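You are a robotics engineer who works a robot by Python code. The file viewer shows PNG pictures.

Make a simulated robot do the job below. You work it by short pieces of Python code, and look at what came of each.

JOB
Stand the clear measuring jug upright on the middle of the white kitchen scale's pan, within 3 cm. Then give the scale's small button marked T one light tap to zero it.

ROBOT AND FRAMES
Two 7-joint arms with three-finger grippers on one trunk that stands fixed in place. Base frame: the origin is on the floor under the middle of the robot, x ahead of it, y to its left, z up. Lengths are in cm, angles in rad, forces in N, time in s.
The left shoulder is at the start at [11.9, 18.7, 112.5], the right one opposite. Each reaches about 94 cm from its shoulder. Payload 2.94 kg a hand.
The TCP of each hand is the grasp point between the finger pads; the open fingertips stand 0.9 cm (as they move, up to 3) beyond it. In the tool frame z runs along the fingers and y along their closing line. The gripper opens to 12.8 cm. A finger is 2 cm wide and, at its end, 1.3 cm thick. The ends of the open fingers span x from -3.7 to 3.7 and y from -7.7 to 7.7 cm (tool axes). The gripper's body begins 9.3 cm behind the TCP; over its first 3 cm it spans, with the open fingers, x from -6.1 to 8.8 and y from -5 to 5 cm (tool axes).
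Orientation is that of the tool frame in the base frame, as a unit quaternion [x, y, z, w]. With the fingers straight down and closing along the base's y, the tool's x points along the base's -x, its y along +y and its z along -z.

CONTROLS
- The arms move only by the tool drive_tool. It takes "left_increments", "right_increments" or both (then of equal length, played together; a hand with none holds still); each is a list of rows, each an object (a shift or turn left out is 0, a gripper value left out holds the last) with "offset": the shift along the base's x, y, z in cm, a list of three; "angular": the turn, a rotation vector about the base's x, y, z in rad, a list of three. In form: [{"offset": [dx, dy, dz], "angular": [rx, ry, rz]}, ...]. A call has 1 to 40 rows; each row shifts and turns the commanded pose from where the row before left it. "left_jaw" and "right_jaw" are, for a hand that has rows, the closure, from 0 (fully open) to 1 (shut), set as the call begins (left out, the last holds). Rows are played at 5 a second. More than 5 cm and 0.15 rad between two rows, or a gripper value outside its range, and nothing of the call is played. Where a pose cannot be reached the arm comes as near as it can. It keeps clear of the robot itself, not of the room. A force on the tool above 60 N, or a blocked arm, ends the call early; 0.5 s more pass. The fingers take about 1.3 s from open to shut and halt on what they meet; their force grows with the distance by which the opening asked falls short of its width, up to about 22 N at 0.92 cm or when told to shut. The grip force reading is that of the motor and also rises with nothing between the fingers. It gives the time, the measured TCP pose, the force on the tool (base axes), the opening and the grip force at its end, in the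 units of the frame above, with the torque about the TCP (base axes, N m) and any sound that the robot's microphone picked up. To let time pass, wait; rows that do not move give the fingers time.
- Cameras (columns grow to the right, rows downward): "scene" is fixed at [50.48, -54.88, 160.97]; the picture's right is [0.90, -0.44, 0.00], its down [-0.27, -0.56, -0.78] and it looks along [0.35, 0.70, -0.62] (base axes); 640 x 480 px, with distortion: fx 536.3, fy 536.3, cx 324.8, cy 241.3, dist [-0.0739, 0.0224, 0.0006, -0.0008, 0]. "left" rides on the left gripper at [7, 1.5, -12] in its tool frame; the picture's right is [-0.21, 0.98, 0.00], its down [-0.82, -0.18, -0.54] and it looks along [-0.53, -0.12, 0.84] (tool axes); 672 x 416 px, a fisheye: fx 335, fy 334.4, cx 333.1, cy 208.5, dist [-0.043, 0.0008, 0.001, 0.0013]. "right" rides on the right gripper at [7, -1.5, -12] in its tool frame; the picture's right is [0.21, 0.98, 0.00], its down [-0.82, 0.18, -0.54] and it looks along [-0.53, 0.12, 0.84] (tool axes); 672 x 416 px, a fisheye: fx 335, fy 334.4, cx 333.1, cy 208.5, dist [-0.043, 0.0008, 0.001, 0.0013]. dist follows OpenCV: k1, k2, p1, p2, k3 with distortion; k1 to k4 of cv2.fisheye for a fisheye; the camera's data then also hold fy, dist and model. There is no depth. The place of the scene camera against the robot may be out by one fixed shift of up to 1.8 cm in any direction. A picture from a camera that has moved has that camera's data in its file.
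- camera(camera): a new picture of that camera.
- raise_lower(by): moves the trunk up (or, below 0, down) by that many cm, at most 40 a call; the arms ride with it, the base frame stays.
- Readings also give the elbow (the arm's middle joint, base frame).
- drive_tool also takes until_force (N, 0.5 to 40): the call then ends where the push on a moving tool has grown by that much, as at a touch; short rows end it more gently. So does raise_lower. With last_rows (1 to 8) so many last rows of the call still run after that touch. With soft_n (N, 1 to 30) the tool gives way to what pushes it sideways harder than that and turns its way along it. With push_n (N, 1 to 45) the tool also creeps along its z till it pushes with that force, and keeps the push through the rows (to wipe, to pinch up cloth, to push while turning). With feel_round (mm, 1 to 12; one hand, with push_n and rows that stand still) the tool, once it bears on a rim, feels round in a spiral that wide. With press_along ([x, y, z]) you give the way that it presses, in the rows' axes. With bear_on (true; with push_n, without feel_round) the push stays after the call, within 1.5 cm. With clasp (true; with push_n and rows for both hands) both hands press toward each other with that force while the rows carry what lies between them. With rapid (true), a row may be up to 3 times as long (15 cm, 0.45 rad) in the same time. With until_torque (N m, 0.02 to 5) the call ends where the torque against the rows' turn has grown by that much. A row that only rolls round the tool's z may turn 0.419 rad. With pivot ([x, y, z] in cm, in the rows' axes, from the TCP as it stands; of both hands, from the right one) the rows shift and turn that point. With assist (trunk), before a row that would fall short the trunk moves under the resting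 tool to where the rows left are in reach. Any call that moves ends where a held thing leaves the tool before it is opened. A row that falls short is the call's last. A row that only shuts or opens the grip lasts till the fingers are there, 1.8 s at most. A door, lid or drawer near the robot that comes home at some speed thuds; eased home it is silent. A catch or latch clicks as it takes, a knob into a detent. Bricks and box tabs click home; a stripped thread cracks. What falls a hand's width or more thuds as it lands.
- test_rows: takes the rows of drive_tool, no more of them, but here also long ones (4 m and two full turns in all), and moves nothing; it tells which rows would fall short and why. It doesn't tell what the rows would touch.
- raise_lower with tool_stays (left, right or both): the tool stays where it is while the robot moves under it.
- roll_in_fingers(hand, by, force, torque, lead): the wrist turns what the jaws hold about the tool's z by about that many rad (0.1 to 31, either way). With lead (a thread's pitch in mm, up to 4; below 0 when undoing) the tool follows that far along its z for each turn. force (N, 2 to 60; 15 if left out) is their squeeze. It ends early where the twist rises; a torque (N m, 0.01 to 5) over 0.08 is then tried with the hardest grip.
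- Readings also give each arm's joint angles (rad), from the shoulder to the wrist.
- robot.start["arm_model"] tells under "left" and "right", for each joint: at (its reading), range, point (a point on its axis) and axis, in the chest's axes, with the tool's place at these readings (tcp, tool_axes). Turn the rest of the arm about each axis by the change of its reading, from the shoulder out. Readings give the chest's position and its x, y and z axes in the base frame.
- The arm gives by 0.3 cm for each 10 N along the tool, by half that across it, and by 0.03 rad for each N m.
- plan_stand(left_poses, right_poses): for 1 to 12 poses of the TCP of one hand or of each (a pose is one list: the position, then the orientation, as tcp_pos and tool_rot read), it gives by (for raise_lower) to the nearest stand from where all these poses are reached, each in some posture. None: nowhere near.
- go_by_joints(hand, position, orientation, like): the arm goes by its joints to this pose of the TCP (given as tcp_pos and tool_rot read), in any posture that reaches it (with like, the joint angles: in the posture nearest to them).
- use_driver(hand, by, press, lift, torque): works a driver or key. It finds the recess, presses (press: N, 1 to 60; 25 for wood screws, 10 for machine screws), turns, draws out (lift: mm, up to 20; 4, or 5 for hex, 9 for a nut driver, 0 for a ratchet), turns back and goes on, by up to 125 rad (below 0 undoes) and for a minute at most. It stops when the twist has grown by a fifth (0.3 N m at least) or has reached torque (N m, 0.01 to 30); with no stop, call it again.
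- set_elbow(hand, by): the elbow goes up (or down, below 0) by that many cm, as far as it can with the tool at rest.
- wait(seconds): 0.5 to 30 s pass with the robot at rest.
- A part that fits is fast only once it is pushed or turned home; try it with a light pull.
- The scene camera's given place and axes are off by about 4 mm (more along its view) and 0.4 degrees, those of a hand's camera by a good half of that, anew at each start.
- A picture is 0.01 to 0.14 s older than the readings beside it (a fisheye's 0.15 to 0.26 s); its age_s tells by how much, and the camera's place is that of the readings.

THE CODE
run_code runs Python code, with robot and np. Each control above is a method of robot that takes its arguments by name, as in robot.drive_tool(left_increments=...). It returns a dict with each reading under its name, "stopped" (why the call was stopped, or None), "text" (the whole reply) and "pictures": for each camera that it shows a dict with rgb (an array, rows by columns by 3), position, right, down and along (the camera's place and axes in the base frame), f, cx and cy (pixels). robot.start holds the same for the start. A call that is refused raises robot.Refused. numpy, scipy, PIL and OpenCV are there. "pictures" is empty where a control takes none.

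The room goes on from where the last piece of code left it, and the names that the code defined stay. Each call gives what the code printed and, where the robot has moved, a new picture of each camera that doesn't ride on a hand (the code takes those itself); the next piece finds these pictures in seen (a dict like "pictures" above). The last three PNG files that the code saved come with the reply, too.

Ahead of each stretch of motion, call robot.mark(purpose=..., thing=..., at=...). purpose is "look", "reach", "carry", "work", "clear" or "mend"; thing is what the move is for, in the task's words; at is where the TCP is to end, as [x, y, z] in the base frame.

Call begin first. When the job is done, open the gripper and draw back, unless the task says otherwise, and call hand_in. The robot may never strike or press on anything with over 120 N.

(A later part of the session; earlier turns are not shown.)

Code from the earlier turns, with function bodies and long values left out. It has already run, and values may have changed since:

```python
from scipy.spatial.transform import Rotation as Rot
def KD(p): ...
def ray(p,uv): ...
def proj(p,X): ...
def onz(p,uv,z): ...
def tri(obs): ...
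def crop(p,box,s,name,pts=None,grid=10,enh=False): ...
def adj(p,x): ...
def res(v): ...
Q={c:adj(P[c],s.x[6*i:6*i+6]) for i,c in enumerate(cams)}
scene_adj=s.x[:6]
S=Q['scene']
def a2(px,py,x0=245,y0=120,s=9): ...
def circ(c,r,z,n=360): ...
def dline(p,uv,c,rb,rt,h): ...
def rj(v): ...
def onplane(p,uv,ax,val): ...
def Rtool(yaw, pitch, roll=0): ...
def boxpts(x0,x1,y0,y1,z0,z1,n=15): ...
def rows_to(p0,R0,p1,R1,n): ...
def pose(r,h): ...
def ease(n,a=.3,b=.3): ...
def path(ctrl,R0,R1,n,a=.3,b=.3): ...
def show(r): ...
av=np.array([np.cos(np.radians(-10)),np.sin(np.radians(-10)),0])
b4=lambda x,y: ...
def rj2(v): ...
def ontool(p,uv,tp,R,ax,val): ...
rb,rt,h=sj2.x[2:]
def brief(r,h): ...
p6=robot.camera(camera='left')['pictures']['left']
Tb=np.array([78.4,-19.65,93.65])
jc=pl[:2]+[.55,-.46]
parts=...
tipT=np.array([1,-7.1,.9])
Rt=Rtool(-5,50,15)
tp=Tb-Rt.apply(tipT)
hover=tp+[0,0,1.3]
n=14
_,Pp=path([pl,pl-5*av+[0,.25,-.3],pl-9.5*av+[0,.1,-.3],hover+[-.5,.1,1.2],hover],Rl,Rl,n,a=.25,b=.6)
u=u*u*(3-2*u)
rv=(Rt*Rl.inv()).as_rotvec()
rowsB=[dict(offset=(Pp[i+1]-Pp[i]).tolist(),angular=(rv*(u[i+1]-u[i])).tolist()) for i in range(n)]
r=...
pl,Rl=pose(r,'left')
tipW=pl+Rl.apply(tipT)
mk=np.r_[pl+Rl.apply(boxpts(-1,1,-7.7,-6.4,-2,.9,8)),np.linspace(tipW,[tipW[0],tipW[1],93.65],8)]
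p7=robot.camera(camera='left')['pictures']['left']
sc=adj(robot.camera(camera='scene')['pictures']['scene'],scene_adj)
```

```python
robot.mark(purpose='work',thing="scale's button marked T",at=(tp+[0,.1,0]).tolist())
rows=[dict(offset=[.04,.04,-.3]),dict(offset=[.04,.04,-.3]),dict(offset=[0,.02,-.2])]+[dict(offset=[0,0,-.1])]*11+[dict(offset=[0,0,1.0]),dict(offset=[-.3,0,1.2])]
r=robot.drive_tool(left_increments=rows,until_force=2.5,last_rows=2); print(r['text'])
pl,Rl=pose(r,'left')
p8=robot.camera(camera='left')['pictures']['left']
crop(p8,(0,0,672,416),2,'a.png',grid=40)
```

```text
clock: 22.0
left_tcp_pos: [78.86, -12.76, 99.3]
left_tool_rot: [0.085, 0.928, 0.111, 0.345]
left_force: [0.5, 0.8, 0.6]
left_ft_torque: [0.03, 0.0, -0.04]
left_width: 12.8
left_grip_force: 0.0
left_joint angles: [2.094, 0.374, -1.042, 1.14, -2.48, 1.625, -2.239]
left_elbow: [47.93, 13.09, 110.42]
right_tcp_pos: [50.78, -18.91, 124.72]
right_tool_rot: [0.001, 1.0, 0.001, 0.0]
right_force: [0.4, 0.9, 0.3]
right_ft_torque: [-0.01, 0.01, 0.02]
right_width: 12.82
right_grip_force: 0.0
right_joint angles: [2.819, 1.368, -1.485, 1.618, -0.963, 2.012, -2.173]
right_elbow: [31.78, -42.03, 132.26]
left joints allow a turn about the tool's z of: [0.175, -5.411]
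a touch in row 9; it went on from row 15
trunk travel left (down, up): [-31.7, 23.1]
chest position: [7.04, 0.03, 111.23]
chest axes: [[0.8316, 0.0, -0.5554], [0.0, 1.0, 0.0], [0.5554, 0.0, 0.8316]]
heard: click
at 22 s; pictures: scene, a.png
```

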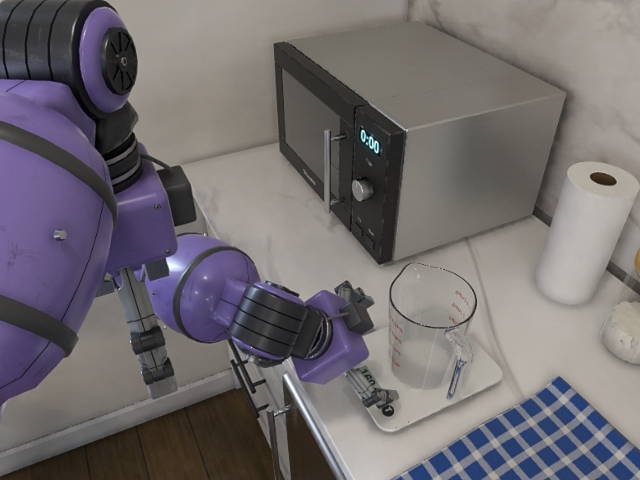

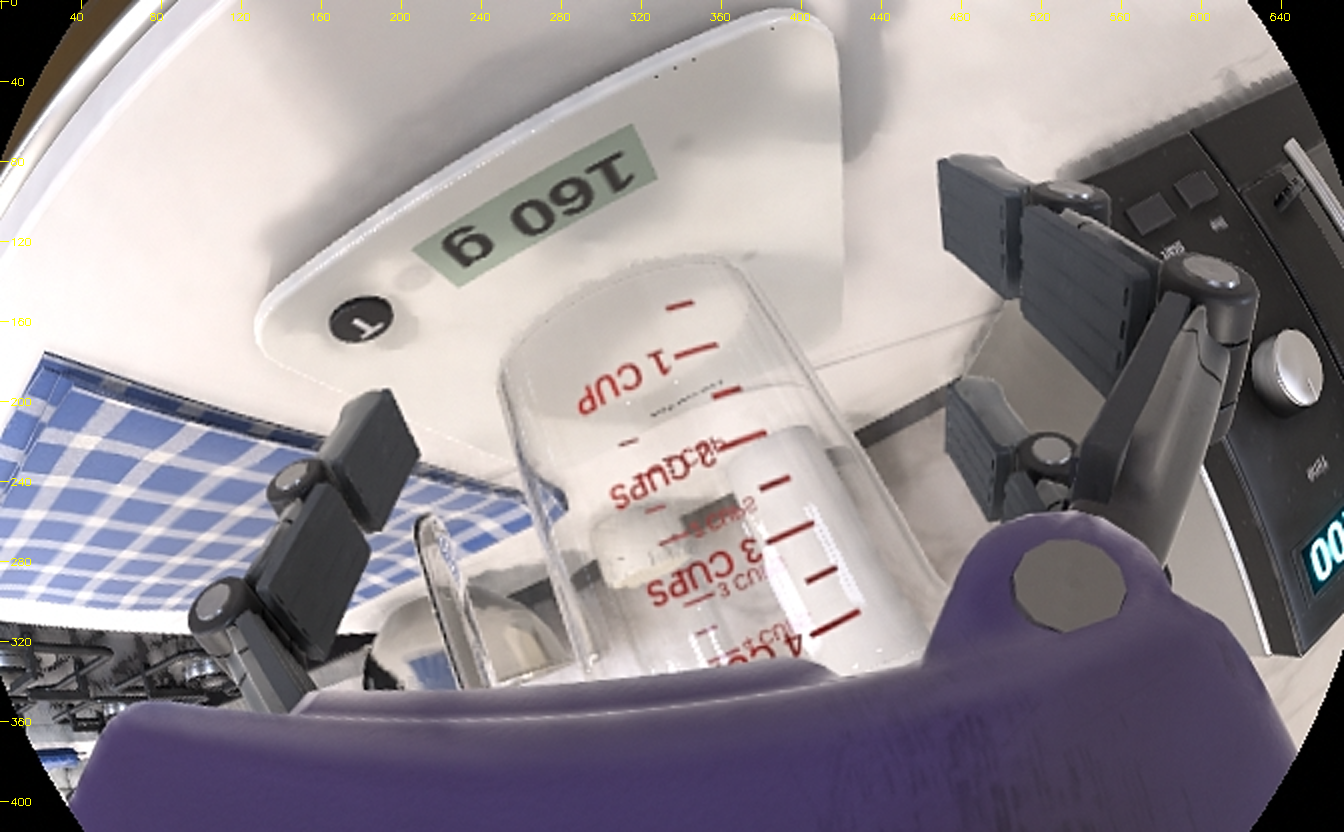

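```python
r=robot.wait(seconds=1.0); print(r['text'][-200:])
p9=robot.camera(camera='left')['pictures']['left']
crop(p9,(0,0,672,416),2,'a.png',grid=40)
```

```text
.173]
right_elbow: [31.78, -42.03, 132.26]
trunk travel left (down, up): [-31.7, 23.1]
chest position: [7.03, 0.03, 111.24]
chest axes: [[0.8316, 0.0, -0.5554], [0.0, 1.0, 0.0], [0.5554, 0.0, 0.8316]]
at 23 s; pictures: scene, a.png
```

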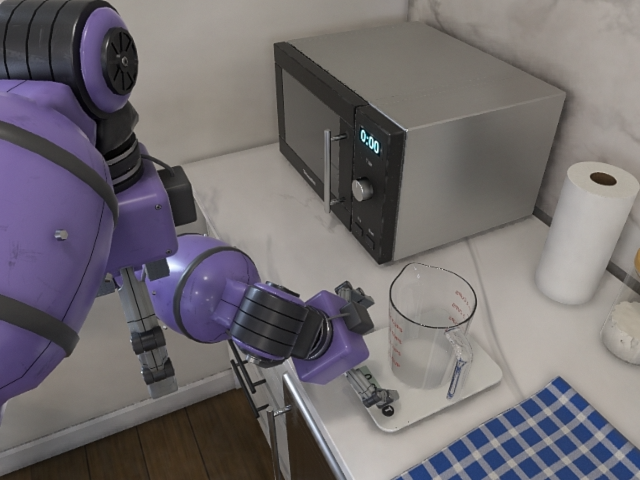

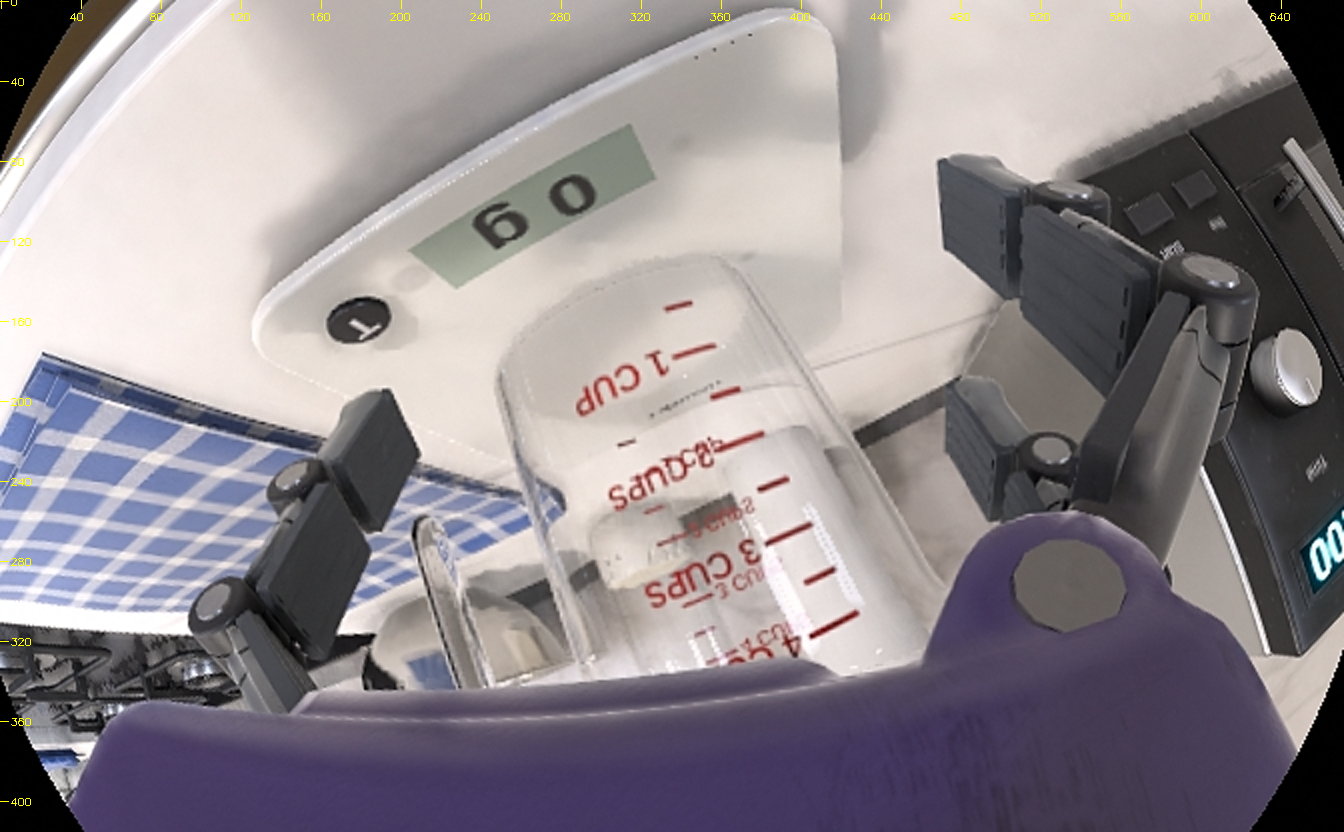

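```python
end=np.array([69,4,108.])
rows,Pp=path([pl,pl+[-4,5,2.5],end],Rl,Rtool(-5,50,0),9)
t=robot.test_rows(left_increments=rows); print(t['text'])
if 'every row' in t['text']:
    robot.mark(purpose='clear',thing='white kitchen scale',at=end.tolist())
    r=robot.drive_tool(left_increments=rows); brief(r,'left')
sc=adj(robot.camera(camera='scene')['pictures']['scene'],scene_adj)
crop(sc,(300,230,520,445),5,'b.png',pts=proj(sc,np.r_[circ(jc,rt,93.6+h,80),circ(jc,rb,93.6,80),circ([86.85,-14.2],.3,93.6,10),[Tb]]),grid=20)
print('offset from the middle',np.linalg.norm(jc-[86.85,-14.2]))
```

```text
every row is in reach
None 25.2 {'left_tcp_pos': [68.92, 3.69, 107.95], 'left_tool_rot': [0.042, 0.939, -0.014, 0.342], 'left_force': [0.5, -0.4, -0.1], 'left_ft_torque': [0.0, -0.03, 0.02], 'left_width': 12.8, 'left_grip_force': 0.1, 'left_joint angles': [1.937, 0.935, -0.766, 1.88, -2.147, 1.752, -2.059], 'left_elbow': [45.13, 33.77, 111.55], "left joints allow a turn about the tool's z of": [0.873, -5.236]}
offset from the middle 0.7800000000000011
at 25 s; pictures: scene, b.png
```

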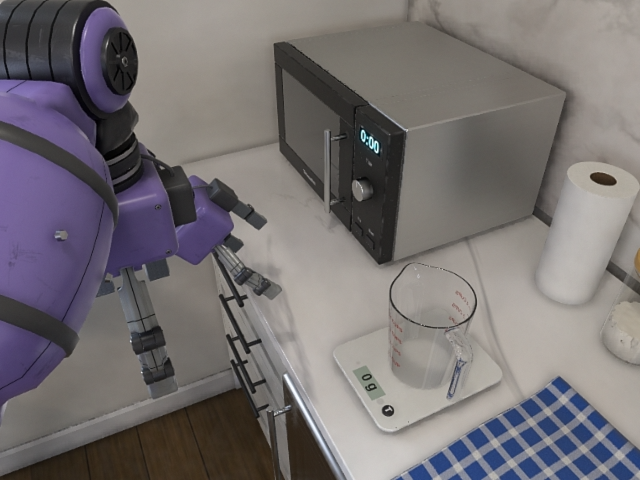

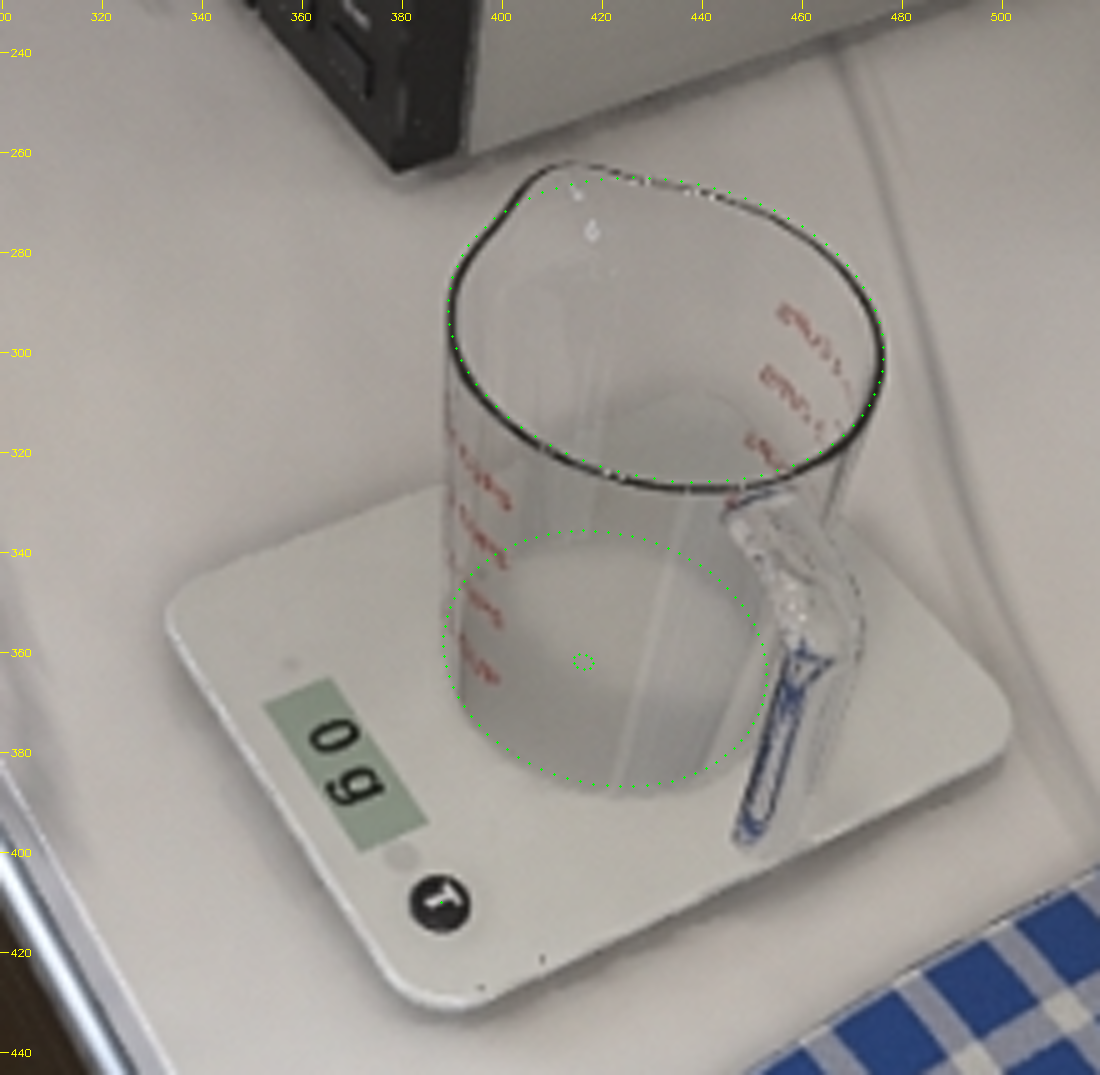

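Request:
hand_in()

```text
Handed in.
```

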